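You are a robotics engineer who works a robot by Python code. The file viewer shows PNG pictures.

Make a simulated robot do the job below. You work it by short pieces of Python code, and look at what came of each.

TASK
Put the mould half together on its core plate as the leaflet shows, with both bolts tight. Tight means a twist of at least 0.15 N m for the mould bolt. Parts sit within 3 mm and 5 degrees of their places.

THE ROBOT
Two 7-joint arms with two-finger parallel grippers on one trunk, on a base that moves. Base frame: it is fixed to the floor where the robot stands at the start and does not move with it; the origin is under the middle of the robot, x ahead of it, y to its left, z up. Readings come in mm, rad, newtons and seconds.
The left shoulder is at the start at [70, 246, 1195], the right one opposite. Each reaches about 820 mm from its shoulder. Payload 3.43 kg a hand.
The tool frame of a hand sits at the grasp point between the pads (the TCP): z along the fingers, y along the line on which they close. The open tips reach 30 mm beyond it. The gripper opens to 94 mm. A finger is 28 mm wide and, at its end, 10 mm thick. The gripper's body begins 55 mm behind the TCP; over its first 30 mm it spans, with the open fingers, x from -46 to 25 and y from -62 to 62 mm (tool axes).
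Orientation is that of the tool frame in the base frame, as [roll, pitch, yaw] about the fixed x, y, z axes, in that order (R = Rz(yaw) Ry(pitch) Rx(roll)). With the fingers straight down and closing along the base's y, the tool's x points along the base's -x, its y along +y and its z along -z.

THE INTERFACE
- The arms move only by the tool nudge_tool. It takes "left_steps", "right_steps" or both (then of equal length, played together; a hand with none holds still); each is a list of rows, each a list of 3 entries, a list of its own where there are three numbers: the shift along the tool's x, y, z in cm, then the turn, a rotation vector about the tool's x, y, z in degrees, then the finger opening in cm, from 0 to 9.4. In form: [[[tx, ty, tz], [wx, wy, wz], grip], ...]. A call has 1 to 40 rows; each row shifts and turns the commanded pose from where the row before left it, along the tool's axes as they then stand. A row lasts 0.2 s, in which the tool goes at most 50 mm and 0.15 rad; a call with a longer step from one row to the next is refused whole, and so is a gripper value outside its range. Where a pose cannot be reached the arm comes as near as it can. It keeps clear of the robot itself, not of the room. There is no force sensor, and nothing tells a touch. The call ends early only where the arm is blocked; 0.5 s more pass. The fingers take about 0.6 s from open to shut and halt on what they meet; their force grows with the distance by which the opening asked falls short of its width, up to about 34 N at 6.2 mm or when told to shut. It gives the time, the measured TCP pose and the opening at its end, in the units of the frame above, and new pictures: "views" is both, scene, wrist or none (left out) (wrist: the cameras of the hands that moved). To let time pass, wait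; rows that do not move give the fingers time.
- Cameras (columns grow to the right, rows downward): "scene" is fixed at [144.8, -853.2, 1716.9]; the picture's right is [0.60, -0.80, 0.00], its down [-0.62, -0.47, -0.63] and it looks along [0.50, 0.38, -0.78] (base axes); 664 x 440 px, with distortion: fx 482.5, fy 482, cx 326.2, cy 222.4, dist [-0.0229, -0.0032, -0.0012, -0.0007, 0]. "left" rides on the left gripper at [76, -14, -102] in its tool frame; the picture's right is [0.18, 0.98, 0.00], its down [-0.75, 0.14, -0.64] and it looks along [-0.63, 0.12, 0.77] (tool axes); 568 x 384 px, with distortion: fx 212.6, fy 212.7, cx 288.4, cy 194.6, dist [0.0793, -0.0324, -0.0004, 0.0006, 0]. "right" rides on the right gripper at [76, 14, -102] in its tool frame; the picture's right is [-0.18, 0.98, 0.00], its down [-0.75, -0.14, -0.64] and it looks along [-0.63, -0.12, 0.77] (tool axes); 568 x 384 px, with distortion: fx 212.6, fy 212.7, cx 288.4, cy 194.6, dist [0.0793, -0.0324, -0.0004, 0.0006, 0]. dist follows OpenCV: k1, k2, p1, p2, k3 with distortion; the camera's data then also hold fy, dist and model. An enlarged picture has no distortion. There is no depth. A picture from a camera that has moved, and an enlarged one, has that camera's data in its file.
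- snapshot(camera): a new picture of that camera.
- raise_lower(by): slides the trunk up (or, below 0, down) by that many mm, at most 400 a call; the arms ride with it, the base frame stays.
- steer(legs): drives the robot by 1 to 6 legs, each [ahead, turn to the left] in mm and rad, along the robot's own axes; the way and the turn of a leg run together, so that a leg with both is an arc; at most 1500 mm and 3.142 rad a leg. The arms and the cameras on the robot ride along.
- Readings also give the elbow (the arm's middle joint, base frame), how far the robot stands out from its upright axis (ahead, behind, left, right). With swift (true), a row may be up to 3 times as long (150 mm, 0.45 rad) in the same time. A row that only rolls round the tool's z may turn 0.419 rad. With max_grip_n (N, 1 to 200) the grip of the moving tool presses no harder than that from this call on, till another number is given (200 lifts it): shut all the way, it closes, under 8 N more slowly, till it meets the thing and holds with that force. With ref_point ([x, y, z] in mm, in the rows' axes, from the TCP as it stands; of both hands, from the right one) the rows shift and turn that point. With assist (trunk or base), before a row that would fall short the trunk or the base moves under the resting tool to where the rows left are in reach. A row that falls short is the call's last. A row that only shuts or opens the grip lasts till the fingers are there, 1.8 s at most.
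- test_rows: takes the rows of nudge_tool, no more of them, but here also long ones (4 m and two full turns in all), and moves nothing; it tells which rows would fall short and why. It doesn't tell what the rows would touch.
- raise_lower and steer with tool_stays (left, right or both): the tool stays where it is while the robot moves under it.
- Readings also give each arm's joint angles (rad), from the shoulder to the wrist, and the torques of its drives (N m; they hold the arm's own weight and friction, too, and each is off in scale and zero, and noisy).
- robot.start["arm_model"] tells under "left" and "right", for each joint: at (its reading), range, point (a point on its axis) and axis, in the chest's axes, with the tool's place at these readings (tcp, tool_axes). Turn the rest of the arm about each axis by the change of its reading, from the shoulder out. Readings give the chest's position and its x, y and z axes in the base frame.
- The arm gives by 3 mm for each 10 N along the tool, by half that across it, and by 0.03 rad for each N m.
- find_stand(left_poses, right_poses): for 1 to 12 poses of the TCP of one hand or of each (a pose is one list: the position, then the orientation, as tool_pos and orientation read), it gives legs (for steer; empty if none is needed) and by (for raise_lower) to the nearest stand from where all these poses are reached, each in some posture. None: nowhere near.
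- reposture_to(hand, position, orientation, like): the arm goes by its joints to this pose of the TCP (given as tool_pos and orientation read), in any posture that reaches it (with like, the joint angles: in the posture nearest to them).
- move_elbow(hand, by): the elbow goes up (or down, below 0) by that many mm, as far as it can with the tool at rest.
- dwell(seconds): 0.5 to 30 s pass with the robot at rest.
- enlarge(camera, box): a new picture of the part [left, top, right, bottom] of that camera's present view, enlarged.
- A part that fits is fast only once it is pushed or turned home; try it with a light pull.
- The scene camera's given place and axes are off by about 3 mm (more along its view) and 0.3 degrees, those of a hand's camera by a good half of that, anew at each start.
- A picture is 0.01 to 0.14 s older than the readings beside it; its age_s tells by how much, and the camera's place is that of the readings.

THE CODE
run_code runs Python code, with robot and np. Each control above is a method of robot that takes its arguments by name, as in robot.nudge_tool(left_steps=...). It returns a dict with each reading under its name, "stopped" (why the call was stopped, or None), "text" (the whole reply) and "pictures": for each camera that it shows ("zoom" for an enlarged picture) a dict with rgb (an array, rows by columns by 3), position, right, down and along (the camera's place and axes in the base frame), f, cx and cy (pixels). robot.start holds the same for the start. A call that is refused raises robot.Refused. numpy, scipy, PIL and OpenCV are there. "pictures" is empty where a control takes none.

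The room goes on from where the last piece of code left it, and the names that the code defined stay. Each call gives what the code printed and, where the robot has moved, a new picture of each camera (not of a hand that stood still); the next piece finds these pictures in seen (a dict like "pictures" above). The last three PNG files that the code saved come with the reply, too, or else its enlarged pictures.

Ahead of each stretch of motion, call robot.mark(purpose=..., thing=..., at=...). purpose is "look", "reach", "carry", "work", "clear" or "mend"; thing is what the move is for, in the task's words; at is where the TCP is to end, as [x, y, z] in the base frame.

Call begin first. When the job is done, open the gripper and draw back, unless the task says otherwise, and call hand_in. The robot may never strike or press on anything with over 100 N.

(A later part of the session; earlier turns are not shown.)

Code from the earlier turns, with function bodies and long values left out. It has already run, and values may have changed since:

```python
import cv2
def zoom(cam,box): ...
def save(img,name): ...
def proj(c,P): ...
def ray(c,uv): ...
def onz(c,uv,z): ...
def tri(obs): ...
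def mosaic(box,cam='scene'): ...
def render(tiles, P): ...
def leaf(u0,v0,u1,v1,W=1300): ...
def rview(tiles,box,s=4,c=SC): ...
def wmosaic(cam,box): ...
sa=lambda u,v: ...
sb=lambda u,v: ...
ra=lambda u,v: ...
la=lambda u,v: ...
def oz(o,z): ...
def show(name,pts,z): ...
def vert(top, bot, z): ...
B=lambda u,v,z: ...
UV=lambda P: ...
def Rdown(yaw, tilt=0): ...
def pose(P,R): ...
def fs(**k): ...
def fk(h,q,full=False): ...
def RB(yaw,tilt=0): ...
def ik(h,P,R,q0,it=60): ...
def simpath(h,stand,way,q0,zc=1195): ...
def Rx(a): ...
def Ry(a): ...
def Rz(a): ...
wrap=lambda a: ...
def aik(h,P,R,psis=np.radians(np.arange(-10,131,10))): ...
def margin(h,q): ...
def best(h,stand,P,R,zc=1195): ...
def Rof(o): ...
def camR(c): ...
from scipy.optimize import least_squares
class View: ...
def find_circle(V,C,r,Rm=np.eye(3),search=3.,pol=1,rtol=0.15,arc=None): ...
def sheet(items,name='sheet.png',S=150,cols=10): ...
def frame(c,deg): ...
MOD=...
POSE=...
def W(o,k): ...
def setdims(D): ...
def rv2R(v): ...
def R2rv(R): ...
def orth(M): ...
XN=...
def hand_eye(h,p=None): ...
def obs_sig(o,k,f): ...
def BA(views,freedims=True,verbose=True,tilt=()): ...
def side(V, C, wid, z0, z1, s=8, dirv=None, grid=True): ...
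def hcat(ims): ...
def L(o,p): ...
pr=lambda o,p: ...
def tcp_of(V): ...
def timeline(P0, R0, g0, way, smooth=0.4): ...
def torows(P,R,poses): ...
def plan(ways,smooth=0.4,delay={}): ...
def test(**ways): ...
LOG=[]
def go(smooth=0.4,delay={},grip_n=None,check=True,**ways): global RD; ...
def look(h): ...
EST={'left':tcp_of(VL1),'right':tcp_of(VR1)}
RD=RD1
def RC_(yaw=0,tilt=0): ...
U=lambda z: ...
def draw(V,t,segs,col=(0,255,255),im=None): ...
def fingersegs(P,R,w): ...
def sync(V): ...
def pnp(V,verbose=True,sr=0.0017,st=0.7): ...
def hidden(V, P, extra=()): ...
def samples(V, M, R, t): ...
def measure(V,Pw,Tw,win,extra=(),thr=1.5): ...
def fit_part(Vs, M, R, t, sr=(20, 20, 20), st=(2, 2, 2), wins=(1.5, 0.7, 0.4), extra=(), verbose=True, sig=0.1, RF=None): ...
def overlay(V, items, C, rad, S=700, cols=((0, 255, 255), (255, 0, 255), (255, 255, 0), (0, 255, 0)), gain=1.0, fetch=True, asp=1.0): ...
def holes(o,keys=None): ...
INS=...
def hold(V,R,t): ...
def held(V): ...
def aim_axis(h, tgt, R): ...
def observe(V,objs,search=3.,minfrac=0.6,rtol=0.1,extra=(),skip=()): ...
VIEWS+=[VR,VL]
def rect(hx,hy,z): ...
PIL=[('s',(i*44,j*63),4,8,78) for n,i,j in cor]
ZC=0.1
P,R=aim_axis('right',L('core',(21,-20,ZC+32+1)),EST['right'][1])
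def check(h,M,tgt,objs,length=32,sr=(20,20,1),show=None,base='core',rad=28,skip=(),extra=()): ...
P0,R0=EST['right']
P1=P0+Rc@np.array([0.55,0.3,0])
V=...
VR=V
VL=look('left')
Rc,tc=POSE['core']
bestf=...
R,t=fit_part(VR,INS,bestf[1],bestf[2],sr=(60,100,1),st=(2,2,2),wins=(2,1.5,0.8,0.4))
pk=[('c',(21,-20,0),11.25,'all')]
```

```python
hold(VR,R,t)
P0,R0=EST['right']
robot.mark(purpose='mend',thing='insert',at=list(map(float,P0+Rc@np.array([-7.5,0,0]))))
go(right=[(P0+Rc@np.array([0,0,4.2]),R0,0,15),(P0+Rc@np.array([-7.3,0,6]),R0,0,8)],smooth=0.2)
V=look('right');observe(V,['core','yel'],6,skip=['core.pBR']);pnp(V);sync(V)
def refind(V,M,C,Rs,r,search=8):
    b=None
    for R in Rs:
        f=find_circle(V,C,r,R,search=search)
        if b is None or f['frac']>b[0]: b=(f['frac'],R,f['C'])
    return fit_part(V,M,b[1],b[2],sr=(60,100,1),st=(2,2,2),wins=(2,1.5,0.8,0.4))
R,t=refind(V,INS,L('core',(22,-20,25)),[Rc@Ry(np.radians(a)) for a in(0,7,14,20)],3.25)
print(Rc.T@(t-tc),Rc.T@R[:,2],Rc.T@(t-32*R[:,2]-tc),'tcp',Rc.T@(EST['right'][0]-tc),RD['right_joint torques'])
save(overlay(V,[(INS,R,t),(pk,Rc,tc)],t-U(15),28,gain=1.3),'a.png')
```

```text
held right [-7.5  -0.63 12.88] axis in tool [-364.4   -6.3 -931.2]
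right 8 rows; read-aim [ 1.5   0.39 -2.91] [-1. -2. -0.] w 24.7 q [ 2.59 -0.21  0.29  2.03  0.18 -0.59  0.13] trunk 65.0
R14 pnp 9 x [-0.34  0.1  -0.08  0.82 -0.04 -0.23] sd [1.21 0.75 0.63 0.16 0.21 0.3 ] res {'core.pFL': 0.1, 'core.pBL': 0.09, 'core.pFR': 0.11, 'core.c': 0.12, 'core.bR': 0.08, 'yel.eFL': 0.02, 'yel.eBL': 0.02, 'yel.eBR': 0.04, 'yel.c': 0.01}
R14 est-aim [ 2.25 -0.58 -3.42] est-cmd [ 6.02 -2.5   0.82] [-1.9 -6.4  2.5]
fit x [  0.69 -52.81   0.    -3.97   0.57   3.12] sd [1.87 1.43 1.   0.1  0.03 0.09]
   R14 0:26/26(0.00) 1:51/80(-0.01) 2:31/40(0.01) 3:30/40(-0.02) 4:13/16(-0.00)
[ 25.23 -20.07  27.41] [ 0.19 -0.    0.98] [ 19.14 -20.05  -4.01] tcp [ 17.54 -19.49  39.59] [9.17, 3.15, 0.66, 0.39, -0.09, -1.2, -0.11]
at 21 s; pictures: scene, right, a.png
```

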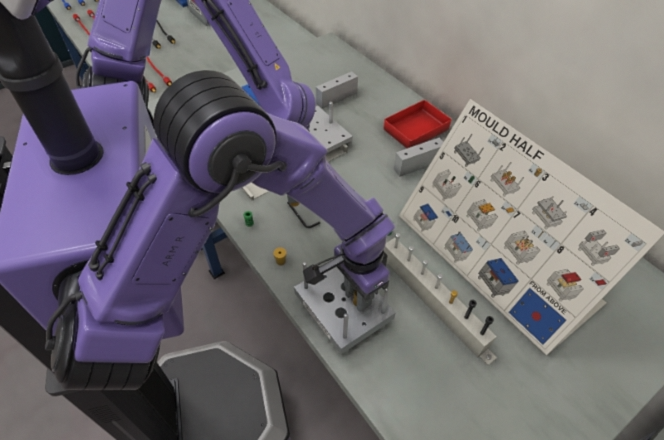

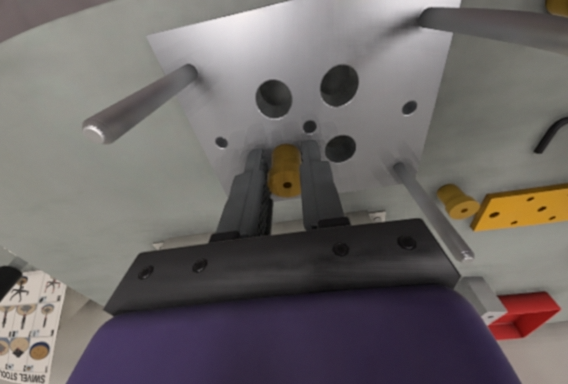

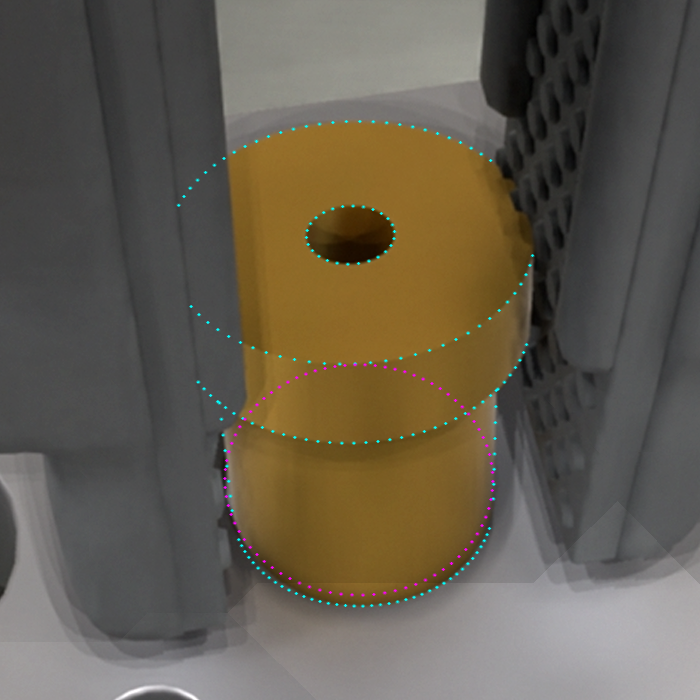

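```python
P0,R0=EST['right']
go(right=[(P0+Rc@np.array([-4.3,0,1]),R0,0,8)],smooth=0.2)
V=look('right');observe(V,['core','yel'],6,skip=['core.pBR']);pnp(V);sync(V)
R,t=refind(V,INS,L('core',(21,-20,26)),[Rc@Ry(np.radians(a)) for a in(0,5,10)],3.25)
print(Rc.T@(t-tc),Rc.T@R[:,2],Rc.T@(t-32*R[:,2]-tc),'tcp',Rc.T@(EST['right'][0]-tc),RD['right_joint torques'])
VL=look('left');observe(VL,['core','sup','yel','insA'],3,skip=['core.pBR']);pnp(VL)
save(hcat([overlay(V,[(INS,R,t),(pk,Rc,tc)],t-U(15),28,gain=1.3),overlay(VL,[(INS,R,t),(pk,Rc,tc)],t-U(20),26,gain=1.3)]),'a.png')
```

```text
right 4 rows; read-aim [-1.27  0.81 -0.39] [-0. -1. -0.] w 24.7 q [ 2.6  -0.2   0.3   2.05  0.18 -0.58  0.12] trunk 65.0
R15 pnp 10 x [-0.96  0.87  1.18  0.65 -0.34  0.87] sd [1.21 0.81 0.72 0.21 0.24 0.34] res {'core.pFL': 0.09, 'core.pBL': 0.07, 'core.pFR': 0.16, 'core.c': 0.08, 'core.bL': 0.05, 'core.bR': 0.05, 'yel.eFL': 0.02, 'yel.eBL': 0.03, 'yel.eBR': 0.05, 'yel.c': 0.02}
R15 est-aim [-1.07  0.21  0.47] est-cmd [ 4.94 -2.29  1.26] [-1.7 -7.7  2.5]
fit x [ 5.83 22.69 -0.   -2.65  0.48  3.38] sd [1.48 1.32 1.   0.08 0.03 0.12]
   R15 0:26/26(0.02) 1:49/80(-0.01) 2:31/40(0.01) 3:37/40(-0.01) 4:9/16(0.00)
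[ 19.96 -20.24  29.38] [ 0.02 -0.01  1.  ] [ 19.23 -20.05  -2.61] tcp [ 12.16 -19.62  41.06] [9.58, 2.66, 0.48, -0.32, -0.04, -1.06, -0.09]
L16 pnp 19 x [-0.7  -0.51  0.48  0.33  0.26  0.39] sd [0.7  0.2  0.15 0.13 0.13 0.12] res {'core.pFL': 0.03, 'core.pBL': 0.12, 'core.pFR': 0.01, 'core.c': 0.02, 'core.bL': 0.03, 'core.bR': 0.17, 'sup.hBL': 0.02, 'sup.hBR': 0.03, 'sup.hFR': 0.04, 'sup.eBL': 0.01, 'sup.eBR': 0.04, 'sup.eFR': 0.02, 'sup.c': 0.01, 'sup.bL': 0.03, 'sup.bR': 0.05, 'yel.eFL': 0.04, 'yel.eFR': 0.01, 'yel.gF': 0.03, 'insA.h': 0.01}
at 22 s; pictures: scene, right, a.png
```

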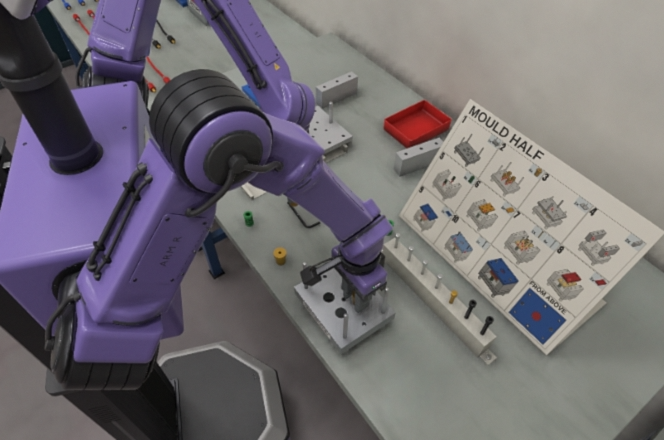

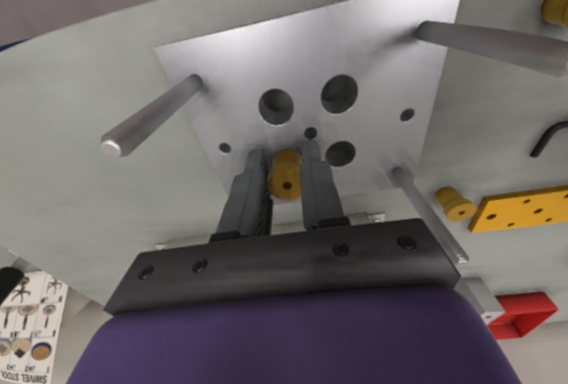

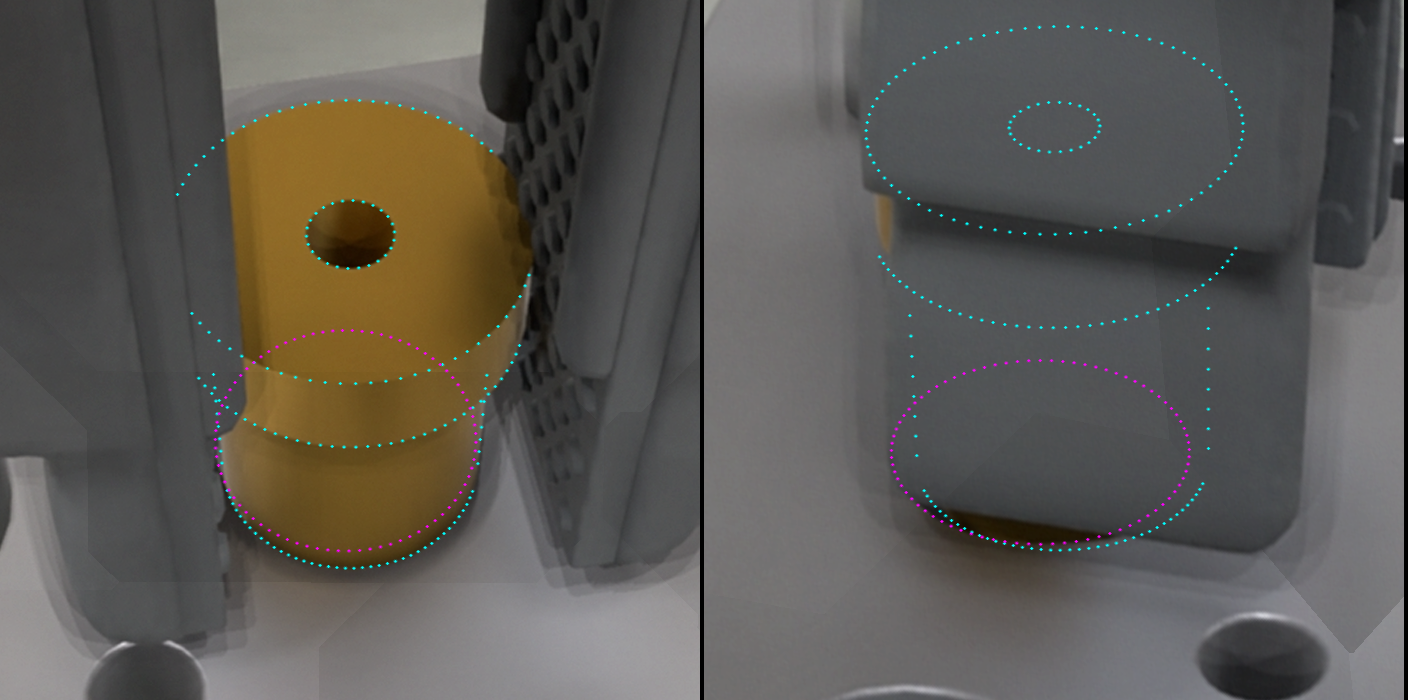

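```python
hold(V,R,t)
P0,R0=EST['right']
go(right=[(P0+Rc@np.array([1.5,0,2.2]),R0,0,8),(P0+Rc@np.array([3.9,0,2.2]),R0,0,8)],smooth=0.2)
V=look('right');observe(V,['core','yel'],6,skip=['core.pBR']);pnp(V);sync(V)
R,t=held(V); R,t=fit_part(V,INS[:3],R,t,sr=(30,30,1),st=(1,1,1))
print(Rc.T@(t-tc),Rc.T@R[:,2],Rc.T@(t-32*R[:,2]-tc),'tcp',Rc.T@(EST['right'][0]-tc),RD['right_joint torques'])
VL=look('left');observe(VL,['core','sup','yel','insA'],3,skip=['core.pBR']);pnp(VL)
save(hcat([overlay(V,[(INS[:3],R,t),(pk,Rc,tc)],t-U(15),28,gain=1.3),overlay(VL,[(INS[:3],R,t),(pk,Rc,tc)],t-U(20),26,gain=1.3)]),'a.png')
```

```text
held right [-7.63 -0.65 11.79] axis in tool [ -37.2   -4.8 -999.3]
right 5 rows; read-aim [-3.3   0.94 -0.46] [ 4. 14.  2.] w 24.5 q [ 2.59 -0.2   0.3   2.03  0.18 -0.61  0.13] trunk 65.0
R17 pnp 10 x [-0.9   0.44  1.07  0.73  0.03 -0.44] sd [1.21 0.8  0.66 0.16 0.23 0.32] res {'core.pFL': 0.15, 'core.pBL': 0.14, 'core.pFR': 0.08, 'core.c': 0.2, 'core.bL': 0.16, 'core.bR': 0.21, 'yel.eFL': 0.0, 'yel.eBL': 0.01, 'yel.eBR': 0.03, 'yel.c': 0.01}
R17 est-aim [-2.98  1.19 -1.31] est-cmd [ 1.94 -1.09 -0.02] [2.2 5.3 4.2]
fit x [ -1.02 -20.27   0.    -0.19   0.03   0.38] sd [5.44 3.83 1.   0.15 0.04 0.2 ]
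   R17 0:26/26(0.01) 1:47/80(-0.00) 2:32/40(-0.00)
[ 20.33 -20.01  30.55] [ 0.02 -0.    1.  ] [ 19.82 -19.87  -1.44] tcp [ 12.86 -19.43  41.95] [12.48, 3.41, 0.32, -4.73, 0.03, -0.03, -0.05]
L18 pnp 19 x [-0.37 -0.54 -0.36  0.72  0.83 -0.34] sd [0.7  0.2  0.15 0.13 0.13 0.13] res {'core.pFL': 0.03, 'core.pBL': 0.12, 'core.pFR': 0.01, 'core.c': 0.03, 'core.bL': 0.02, 'core.bR': 0.18, 'sup.hBL': 0.03, 'sup.hBR': 0.03, 'sup.hFR': 0.06, 'sup.eBL': 0.02, 'sup.eBR': 0.03, 'sup.eFR': 0.01, 'sup.c': 0.01, 'sup.bL': 0.02, 'sup.bR': 0.05, 'yel.eFL': 0.05, 'yel.eFR': 0.03, 'yel.gF': 0.03, 'insA.h': 0.02}
at 23 s; pictures: scene, a.png
```

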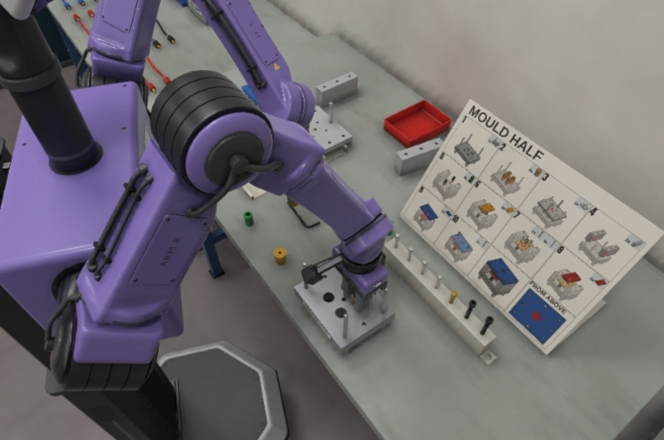

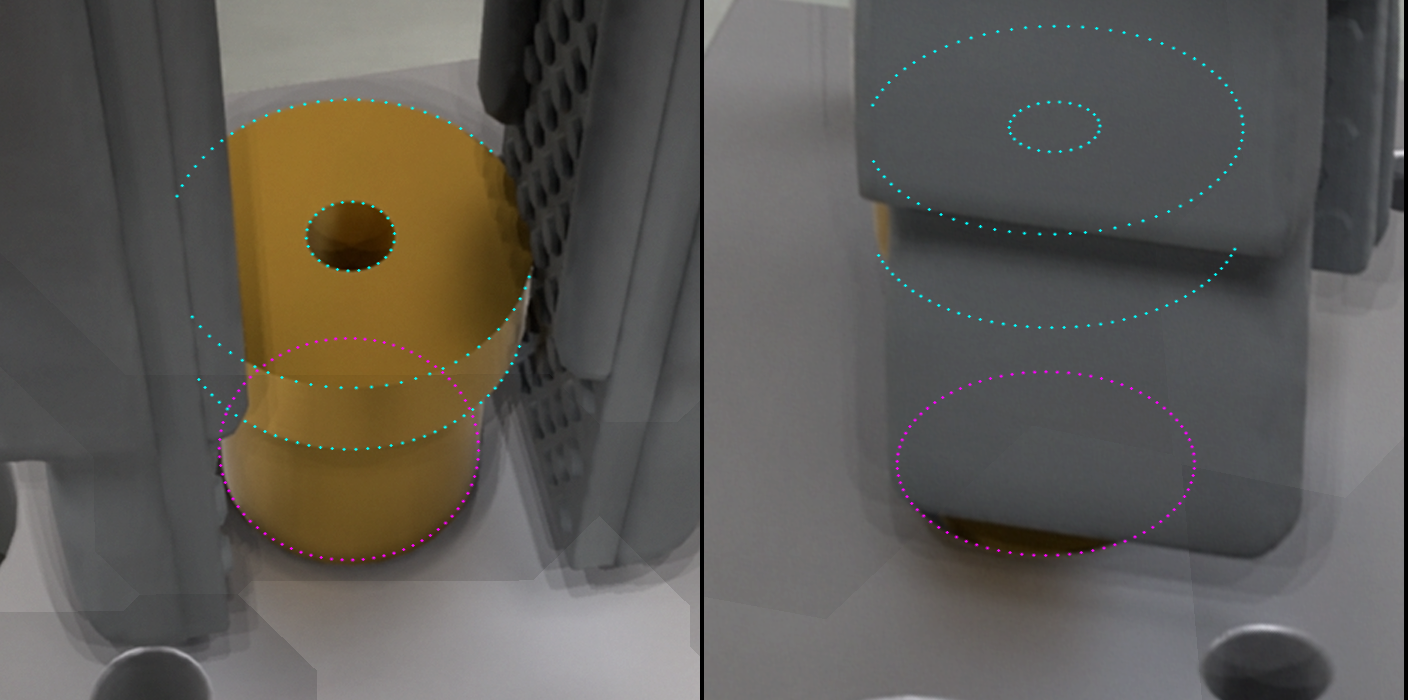

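```python
hold(V,R,t)
P,R=aim_axis('right',L('core',(21.2,-20,29.0)),EST['right'][1])
go(right=[(P+U(1.4),R,0,6),(P,R,0,6)],smooth=0.2)
V=look('right');observe(V,['core','yel'],3,skip=['core.pBR']);pnp(V);sync(V)
R,t=held(V); R,t=fit_part(V,INS[:3],R,t,sr=(10,10,1),st=(1,1,0.2))
print(Rc.T@(t-tc),Rc.T@R[:,2]*1000,Rc.T@(t-32*R[:,2]-tc),'tcp',Rc.T@(EST['right'][0]-tc),RD['right_joint torques'])
```

```text
held right [-7.46 -0.62 11.41] axis in tool [ -17.    -3.7 -999.8]
right 4 rows; read-aim [-0.29  0.1   0.12] [-2. -8.  1.] w 24.5 q [ 2.6  -0.21  0.3   2.05  0.17 -0.57  0.12] trunk 65.0
R19 pnp 10 x [ 0.35 -0.11 -0.15  0.92  0.22 -0.25] sd [1.21 0.8  0.72 0.21 0.24 0.34] res {'core.pFL': 0.06, 'core.pBL': 0.01, 'core.pFR': 0.19, 'core.c': 0.03, 'core.bL': 0.06, 'core.bR': 0.13, 'yel.eFL': 0.02, 'yel.eBL': 0.04, 'yel.eBR': 0.05, 'yel.c': 0.01}
R19 est-aim [-0.19 -0.38 -0.33] est-cmd [ 1.75 -1.47 -0.35] [1.3 0.  5. ]
fit x [ 0.48  1.21  0.   -0.01  0.03 -0.02] sd [4.72 3.19 1.   0.1  0.04 0.14]
   R19 0:26/26(0.01) 1:44/80(-0.00) 2:32/40(-0.01)
[ 21.19 -20.38  28.69] [ -4.05  -1.25 999.99] [ 21.32 -20.34  -3.31] tcp [ 13.49 -19.79  39.94] [12.9, 3.9, 0.52, -4.59, -0.03, 0.13, -0.02]
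at 24 s; pictures: scene, 351_zoom.png, 352_zoom.png, 353_zoom.png
```

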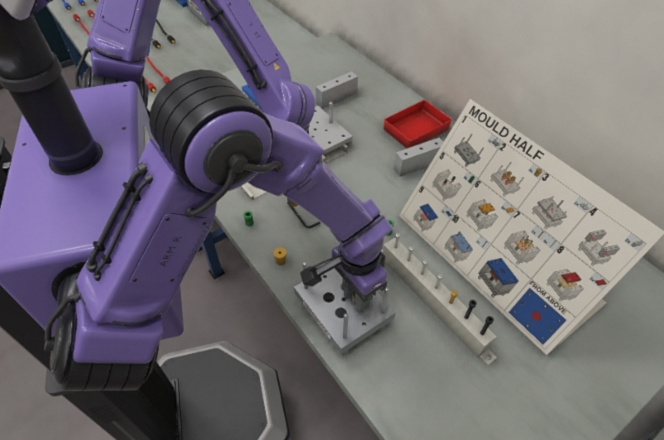

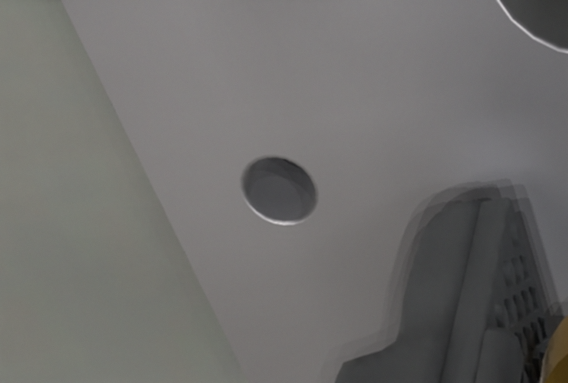

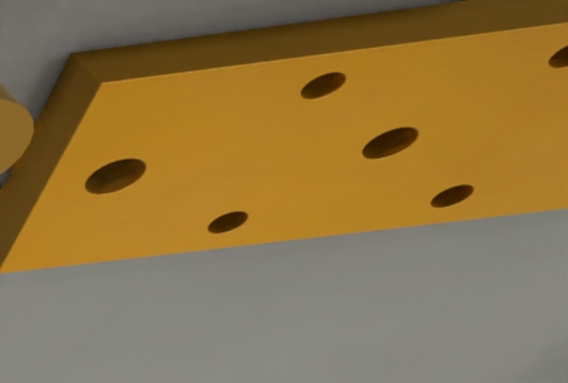

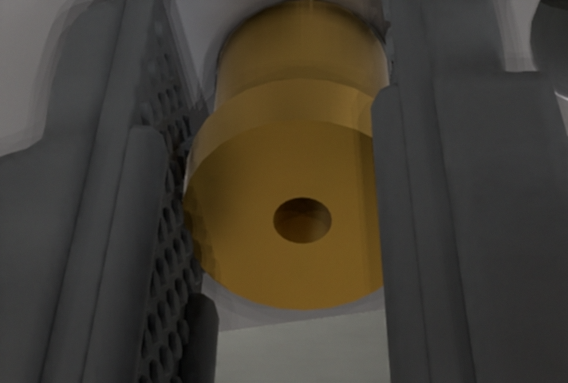

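```python
hold(V,R,t)
P0,R0=EST['right']
robot.mark(purpose='carry',thing='insert',at=list(map(float,P0-U(8.3))))
go(right=[(P0+Rc@np.array([-0.1,0.2,-8.3]),R0,0,12)],smooth=0.2)
print(RD['right_joint torques'])
V=look('right');observe(V,['core','yel'],3,skip=['core.pBR']);pnp(V);sync(V)
R,t=held(V); R,t=fit_part(V,INS[:3],R,t,sr=(10,10,1),st=(1,1,0.5))
print(Rc.T@(t-tc),Rc.T@R[:,2]*1000)
if (Rc.T@(t-tc))[2]<22:
    P0,R0=EST['right']
    go(right=[(P0,R0,40,20,0.5)],smooth=0.2)
    V=look('right');observe(V,['core','yel'],3,skip=['core.pBR']);pnp(V);sync(V)
    R,t=fit_part(V,INS[:3],Rc,L('core',(21,-20,8)),sr=(10,10,1),st=(1,1,1))
    print(Rc.T@(t-tc),Rc.T@R[:,2]*1000)
save(overlay(V,[(INS[:3],R,t)],t-U(5),30,gain=1.3),'a.png')
```

```text
held right [-7.45 -0.59 11.42] axis in tool [ -18.2   -4.2 -999.8]
right 5 rows; read-aim [0.93 1.06 0.26] [-1. -2. -1.] w 24.5 q [ 2.57 -0.22  0.29  2.04  0.17 -0.55  0.12] trunk 65.0
[12.69, 4.36, 0.11, -4.27, 0.03, -0.06, -0.08]
R20 pnp 9 x [ 1.43 -0.2  -0.85 -0.13  0.01 -0.5 ] sd [1.2  0.79 0.73 0.21 0.24 0.33] res {'core.pFL': 0.11, 'core.pBL': 0.04, 'core.pFR': 0.13, 'core.bL': 0.05, 'core.bR': 0.1, 'yel.eFL': 0.02, 'yel.eBL': 0.04, 'yel.eBR': 0.04, 'yel.c': 0.02}
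R20 est-aim [ 0.08  0.45 -0.55] est-cmd [ 1.82 -1.01 -0.9 ] [0.9 0.2 4.7]
fit x [ 1.13 -1.06  0.    0.06 -0.04 -0.15] sd [4.88 3.49 1.   0.13 0.04 0.18]
   R20 0:26/26(0.00) 1:45/80(-0.00) 2:32/40(-0.01)
[ 21.09 -19.77  19.7 ] [ -5.1   -1.99 999.99]
right 4 rows; read-aim [1.15 0.41 0.7 ] [-1.  2. -1.] w 39.6 q [ 2.57 -0.22  0.29  2.04  0.17 -0.55  0.12] trunk 65.0
R21 pnp 8 x [ 0.55  0.37 -0.23 -0.08 -0.14 -0.58] sd [1.21 0.81 0.75 0.22 0.25 0.34] res {'core.pFL': 0.16, 'core.pFR': 0.11, 'core.bL': 0.11, 'core.bR': 0.19, 'yel.eFL': 0.02, 'yel.eBL': 0.04, 'yel.eBR': 0.04, 'yel.c': 0.01}
R21 est-aim [ 0.42 -0.3  -0.1 ] est-cmd [ 2.24 -1.3  -1.  ] [1.6 1.4 4.6]
fit x [-0.58 -0.31 -0.   -0.22 -0.07  0.1 ] sd [4.08 3.37 1.   0.1  0.03 0.15]
   R21 0:26/26(0.00) 1:78/80(-0.00) 2:35/40(0.00)
[ 20.78 -20.07   8.1 ] [  -0.31    0.58 1000.  ]
at 27 s; pictures: scene, right, a.png
```

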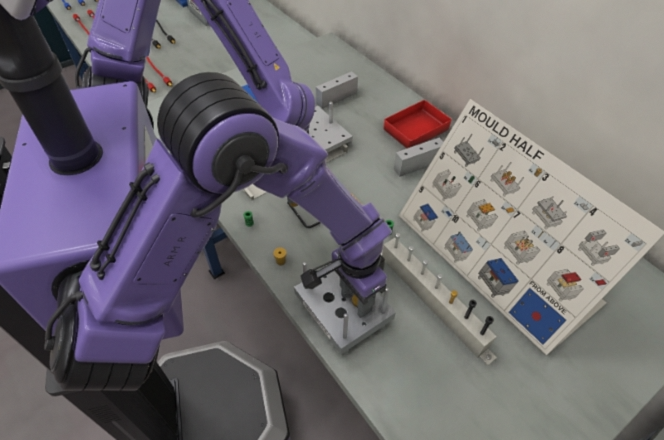

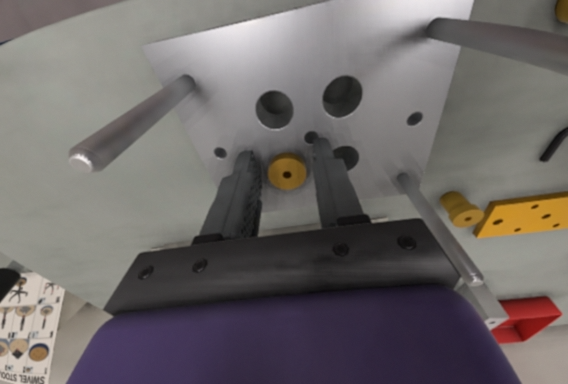

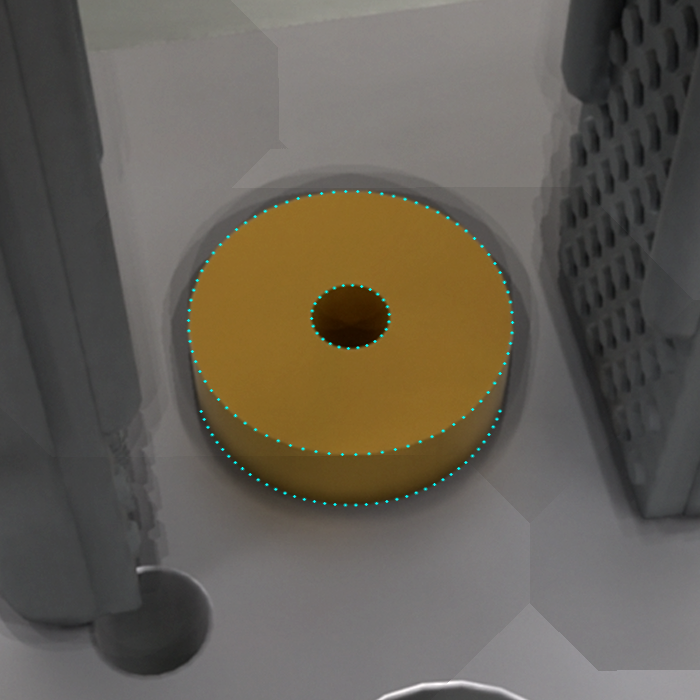

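```python
MOD['insC']['h']=((0,0,0),3.25)
def retire(o):
    for V in VIEWS:
        for k in [k for k in V.obs if k[0]==o]: V.obs[(o+'_0',k[1])]=V.obs.pop(k)
    MOD[o+'_0']=dict(MOD[o]);POSE[o+'_0']=POSE[o]
retire('insC');retire('insD');POSE['insC']=(Rc,t)
Ro=RC_(78,36); camo=L('core',(-62,-295,150)); Po=camo-Ro@XN['right'][1]
print(Rc.T@(Po-tc))
P0,R0=EST['right']
wr=[(P0+U(15),R0,40,60),(P0+U(120),R0,60,180),(L('core',(-15,-130,150)),RC_(45,15),94,200),(Po,Ro,94,200)]
P,R=aim_axis('left',L('core',(21,20,ZC+32+5)),RC_(-90))
wl=[(L('core',(25,150,160)),RC_(-65),0,180),(P+U(105),R,0,180),(P+U(15),R,0,130),(P,R,0,30)]
test(right=wr,left=wl)
```

```text
[ -23.12 -179.1   112.15]
18 rows: every row is in reach
at 27 s; pictures: scene
```

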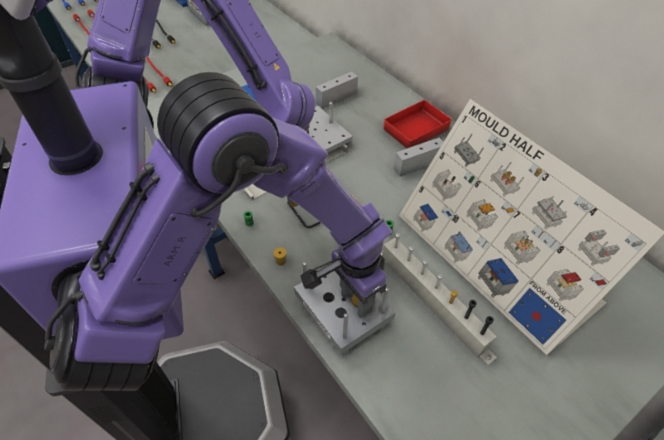

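```python
robot.mark(purpose='carry',thing='insert',at=list(map(float,P)))
go(right=wr,left=wl,delay={'left':7})
VR=look('right');VL=look('left')
it=observe(VR,['core','insB','insA','spr1','spr2','yel','sup','red'],3,skip=['core.pBL','core.pBR'])+observe(VL,['core'],3,skip=['core.pBL','core.pBR'])
pnp(VR);pnp(VL);sync(VR);sync(VL)
R,t=held(VL); R1,t1=fit_part(VL,INS,R,t,sr=(20,20,1),st=(1,1,0.3))
print(Rc.T@(t1-tc),Rc.T@R1[:,2]*1000,Rc.T@(t1-32*R1[:,2]-tc))
pk=[('c',(21,20,0),11.25,'all')]
save(hcat([overlay(VL,[(INS,R1,t1),(pk,Rc,tc)],t1-U(20),28,gain=1.3),overlay(VR,[(INS,R1,t1),(pk,Rc,tc)],t1-U(20),28,gain=1.3)]),'a.png');sheet(it)
print(RD['left_joint torques'])
```

```text
right 24 rows; read-aim [-0.45 -0.38 -1.15] [-2.  3. -0.] w 93.7 q [ 2.62  1.01  0.22  1.88 -0.13 -1.22 -1.3 ] trunk 65.0
left 24 rows; read-aim [-3.19 -0.22  0.84] [ 3.  1. -5.] w 24.6 q [ 2.21 -0.14  0.89  1.62 -0.51 -1.09  0.34] trunk 65.0
R22 pnp 17 x [ 0.62 -0.17 -0.72  0.13 -0.24  0.02] sd [0.47 0.41 1.33 0.26 0.47 0.39] res {'core.pFL': 0.14, 'core.pFR': 0.01, 'core.c': 0.05, 'core.bL': 0.05, 'core.bR': 0.01, 'yel.eBR': 0.08, 'yel.eFR': 0.06, 'yel.c': 0.03, 'yel.gF': 0.05, 'sup.hBL': 0.21, 'sup.hBR': 0.12, 'sup.hFR': 0.08, 'sup.eFL': 0.24, 'sup.eBL': 0.19, 'sup.eBR': 0.12, 'sup.eFR': 0.14, 'sup.bL': 0.13}
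L23 pnp 2 x [0.61 1.21 0.35 1.44 0.64 0.17] sd [1.57 1.53 1.58 0.29 0.29 0.49] res {'core.pFL': 0.07, 'core.bL': 0.1}
R22 est-aim [-0.73 -1.53 -1.03] est-cmd [ 2.27 -3.36 -2.13] [-2.1  4.9  3.8]
L23 est-aim [-1.91 -0.55  0.94] est-cmd [ 3.05 -1.69 -0.18] [ 3.8 -0.6 -2. ]
fit x [ 4.11  0.   -0.   -0.58 -0.31  0.02] sd [1.29 1.25 1.   0.07 0.02 0.12]
   L23 0:26/26(0.01) 1:60/80(-0.01) 2:33/40(-0.00) 3:40/40(-0.00) 4:10/16(0.00)
[18.87 19.39 38.06] [ -2.75  -4.08 999.99] [18.95 19.52  6.06]
[17.93, 3.44, 4.18, -8.21, 0.02, -0.02, -0.17]
at 32 s; pictures: scene, right, left, a.png, sheet.png
```

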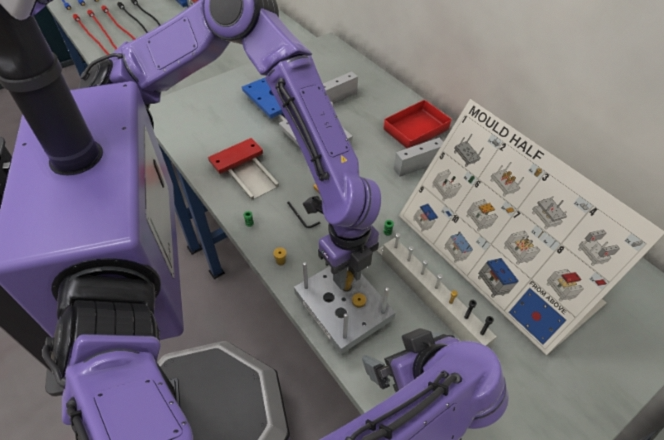

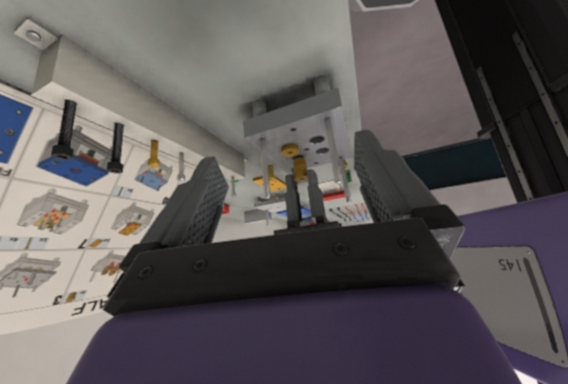

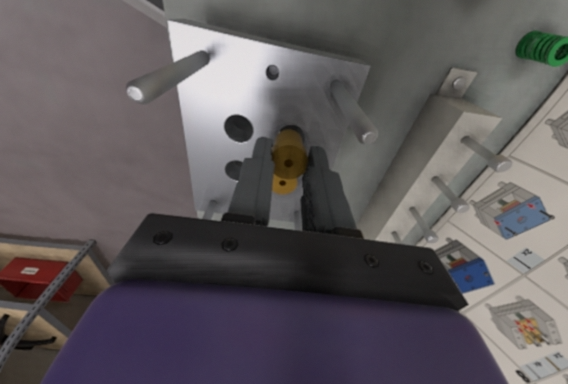

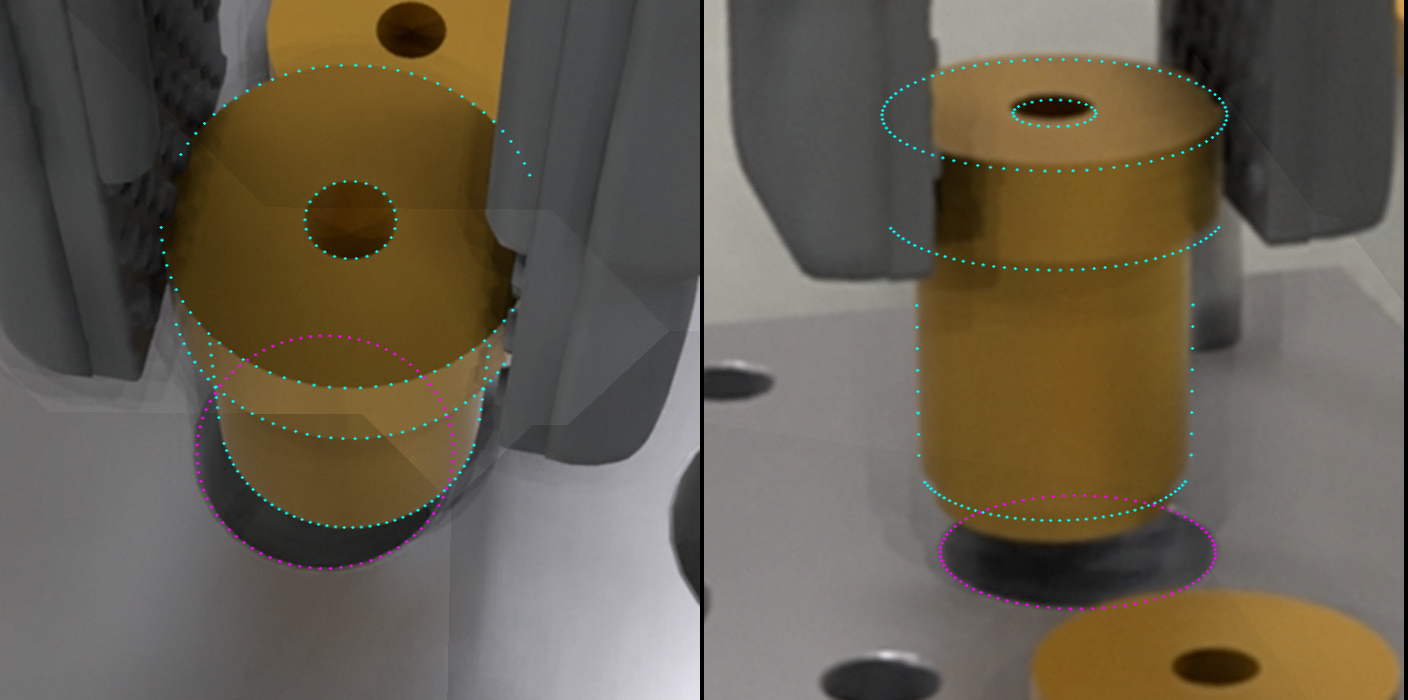

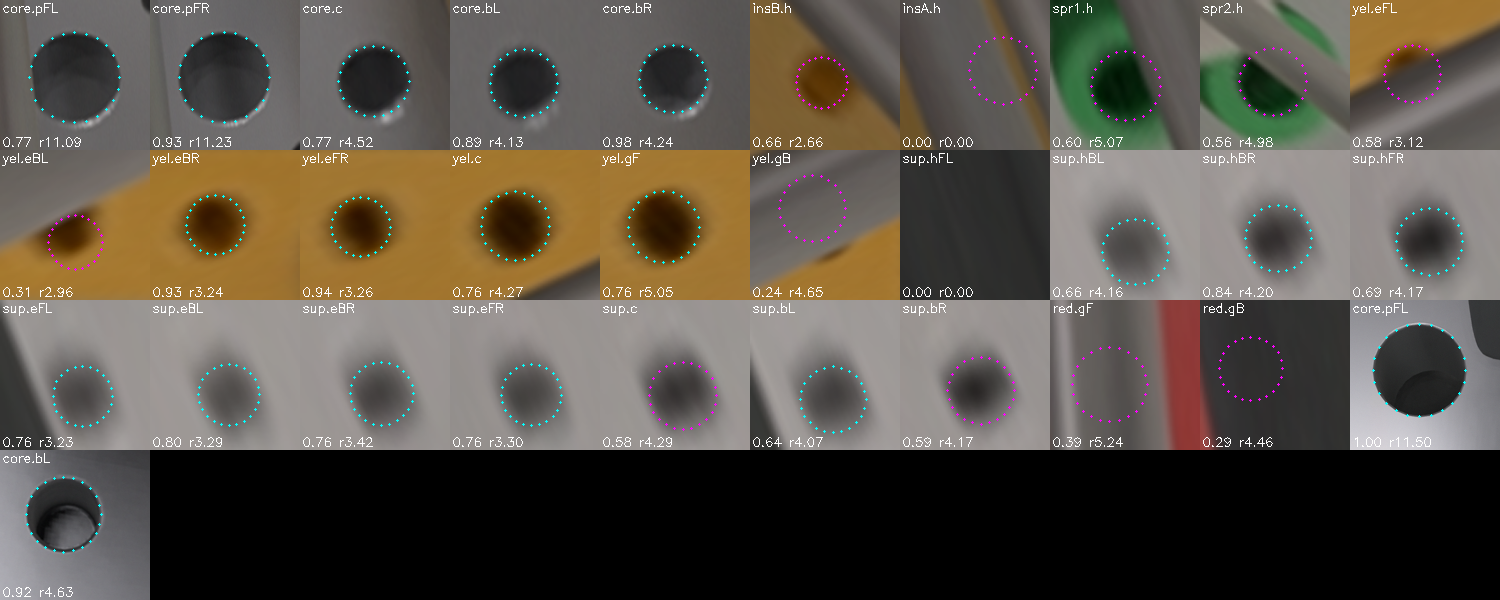

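```python
lib=r'''
def localize(V,edges=(),extra=(),sr=0.0017,st=0.7,verbose=True,wins=(0.8,0.4)):
    # camera pose from hole centres (V.obs) and static model edges [(M,R,t,sigma)]
    if V.obs: pnp(V,False,sr,st)
    keys=list(V.obs)
    if keys:
        Pw=np.array([W(o,k) for o,k in keys]); xy=np.array([V.obs[k]['xy'] for k in keys]); s=np.array([obs_sig(o,k,V.obs[(o,k)]) for o,k in keys]); s=np.hypot(s,0.06/np.linalg.norm(Pw-V.t,axis=1))
    un=lambda x:(V.Rp@rv2R(x[:3]*1e-3),V.tp+x[3:]); x=np.r_[R2rv(V.Rp.T@V.R)*1e3,V.t-V.tp]
    for win in wins:
        D=[]
        for M,R,t,sg in edges:
            P,T,I=samples(V,M,R,t); Pe=P@R.T+t; ok,q,nn,ff=measure(V,Pe,T@R.T,win,extra); D.append((Pe[ok],q[ok],nn[ok],sg))
        def errs(x):
            R,t=un(x);o=[]
            for Pe,q,nn,sg in D: Q=(Pe-t)@R; o.append(((q-Q[:,:2]/Q[:,2:])*nn).sum(1)*Q[:,2])
            return o
        def res(x):
            R,t=un(x); out=[x[:3]*1e-3/sr,x[3:]/st]
            if keys: Q=(Pw-t)@R; z=((Q[:,:2]/Q[:,2:]-xy)/s[:,None]).ravel(); out.append(np.sign(z)*np.sqrt(8*np.log1p(z*z/8)))
            for e,d in zip(errs(x),D): z=e/max(d[3],0.2*win); out.append(0.3*np.sign(z)*np.sqrt(np.log1p(z*z)))
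            return np.concatenate(out)
        so=least_squares(res,x,method='lm'); x=so.x; V.R,V.t=un(x)
    if verbose:
        mm=[]
        if keys: Q=(Pw-V.t)@V.R; mm=np.linalg.norm(Q[:,:2]/Q[:,2:]-xy,axis=1)*Q[:,2]
        print(V.name,'loc x',x.round(1),'sd',np.sqrt(np.diag(np.linalg.inv(so.jac.T@so.jac))).round(2),'holes',len(keys),'max %.2f'%max(mm,default=0),keys[int(np.argmax(mm))] if keys else '','edges',['%d/%d'%((np.abs(e)<0.2).sum(),len(e)) for e in errs(x)])
def gboxes(h,P=None,R=None):
    # boxes of a gripper, for hiding edges in the other camera
    if P is None: P,R=EST[h]
    w=RD[h+'_width']/2+0.3; b=[(R,P,(-46,-62,-200),(27,62,-54))]
    for a,c,z0,z1 in((w,w+11,-55,30.5),(w,w+19,-55,11)): b+=[(R,P,(-14.5,a,z0),(14.5,c,z1)),(R,P,(-14.5,-c,z0),(14.5,-a,z1))]
    return b
def core_edges():
    Rc,tc=POSE['core']; return [(PIL,Rc,tc,0.08),(rect(62.85,77.85,0),Rc,tc,0.25)]
def rel(R,t,tgt=(0,0,0),length=0,base='core'):
    Rc,tc=POSE[base]; a=Rc.T@(t-tc)-np.array(tgt); b=Rc.T@(t-length*R[:,2]-tc)-np.array(tgt)
    print('top',a,'bottom',b,'lean mrad',(Rc.T@R[:,2]*1000)[:2].round(1)); return a,b
'''
open('lib5.py','w').write(lib); exec(lib)
observe(VL,['insC','spr2'],2)
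localize(VL,core_edges());localize(VR,core_edges(),gboxes('left'))
INS2=[('c',(0,0,0),3.25,'all'),('c',(0,0,0),13.5,'all'),('c',(0,0,-8),13.5,'near'),('s',(0,0),11,-28,-14)]
R1,t1=fit_part(VL,INS,R1,t1,sr=(20,20,1),st=(1,1,1)); rel(R1,t1,(21,20,0),32)
R2,t2=fit_part([VL,VR],{VL.name:INS,VR.name:INS2},R1,t1,sr=(20,20,1),st=(1,1,1),extra=gboxes('left'),wins=(0.8,0.4)); rel(R2,t2,(21,20,0),32)
save(hcat([overlay(VL,[(INS,R2,t2),(pk,Rc,tc)],t1-U(20),28,gain=1.3),overlay(VR,[(INS2,R2,t2),(pk,Rc,tc)],t1-U(20),28,gain=1.3)]),'a.png')
```

```text
L23 loc x [0.  1.4 0.8 1.4 0.8 0.3] sd [0.92 0.57 0.36 0.1  0.14 0.14] holes 4 max 0.12 ('core', 'pFL') edges ['118/122', '64/91']
R22 loc x [ 0.9 -0.3 -1.4 -0.  -0.3  0.3] sd [0.31 0.22 0.72 0.09 0.13 0.17] holes 17 max 0.21 ('sup', 'eFL') edges ['187/209', '124/147']
fit x [ 0.1  -0.61  0.   -0.09  0.    0.1 ] sd [1.29 1.26 1.   0.07 0.02 0.12]
   L23 0:26/26(0.01) 1:60/80(-0.01) 2:33/40(-0.01) 3:40/40(-0.01) 4:10/16(-0.01)
top [-2.16 -0.53 38.16] bottom [-2.06 -0.42  6.16] lean mrad [-3.  -3.5]
fit x [ 0.02 -3.47 -0.   -0.23  0.02  0.39] sd [1.14 1.05 1.   0.02 0.02 0.02]
   L23 0:26/26(-0.01) 1:57/80(-0.05) 2:32/40(-0.04) 3:40/40(0.01) 4:10/16(0.00)
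   R22 0:23/26(-0.11) 1:50/80(-0.02) 2:24/40(-0.05) 3:11/18(0.09)
top [-2.22 -0.31 38.54] bottom [-2.09 -0.3   6.54] lean mrad [-4.1 -0.2]
at 32 s; pictures: a.png
```

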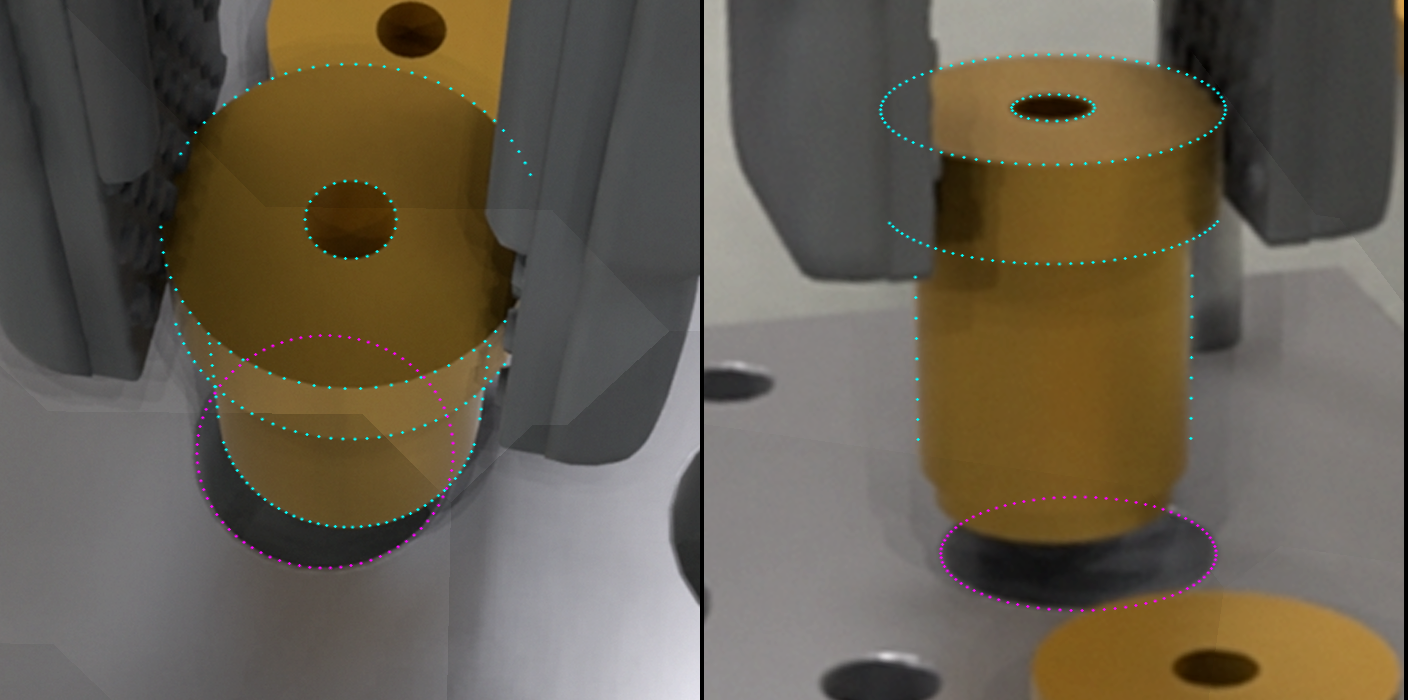

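```python
ims=[side(VR,L('core',(44,-63,0)),20,978,1003,24),side(VR,L('core',(-44,-63,0)),20,978,1003,24),side(VR,t2,28,916,941,24)]
save(hcat(ims),'a.png')
save(hcat([overlay(VL,[],L('core',(-44,63,80)),9,500),overlay(VL,[],L('core',(44,63,80)),9,500),overlay(VIEWS[6],[],L('sup',(50,0,62)),11,500)]),'b.png')
z=zoom('right',[20,80,200,202])
save(cv2.resize(z['rgb'],None,fx=2,fy=2,interpolation=cv2.INTER_CUBIC)[::-1,::-1],'c.png')
```

```text
at 32 s; pictures: a.png, b.png, c.png
```

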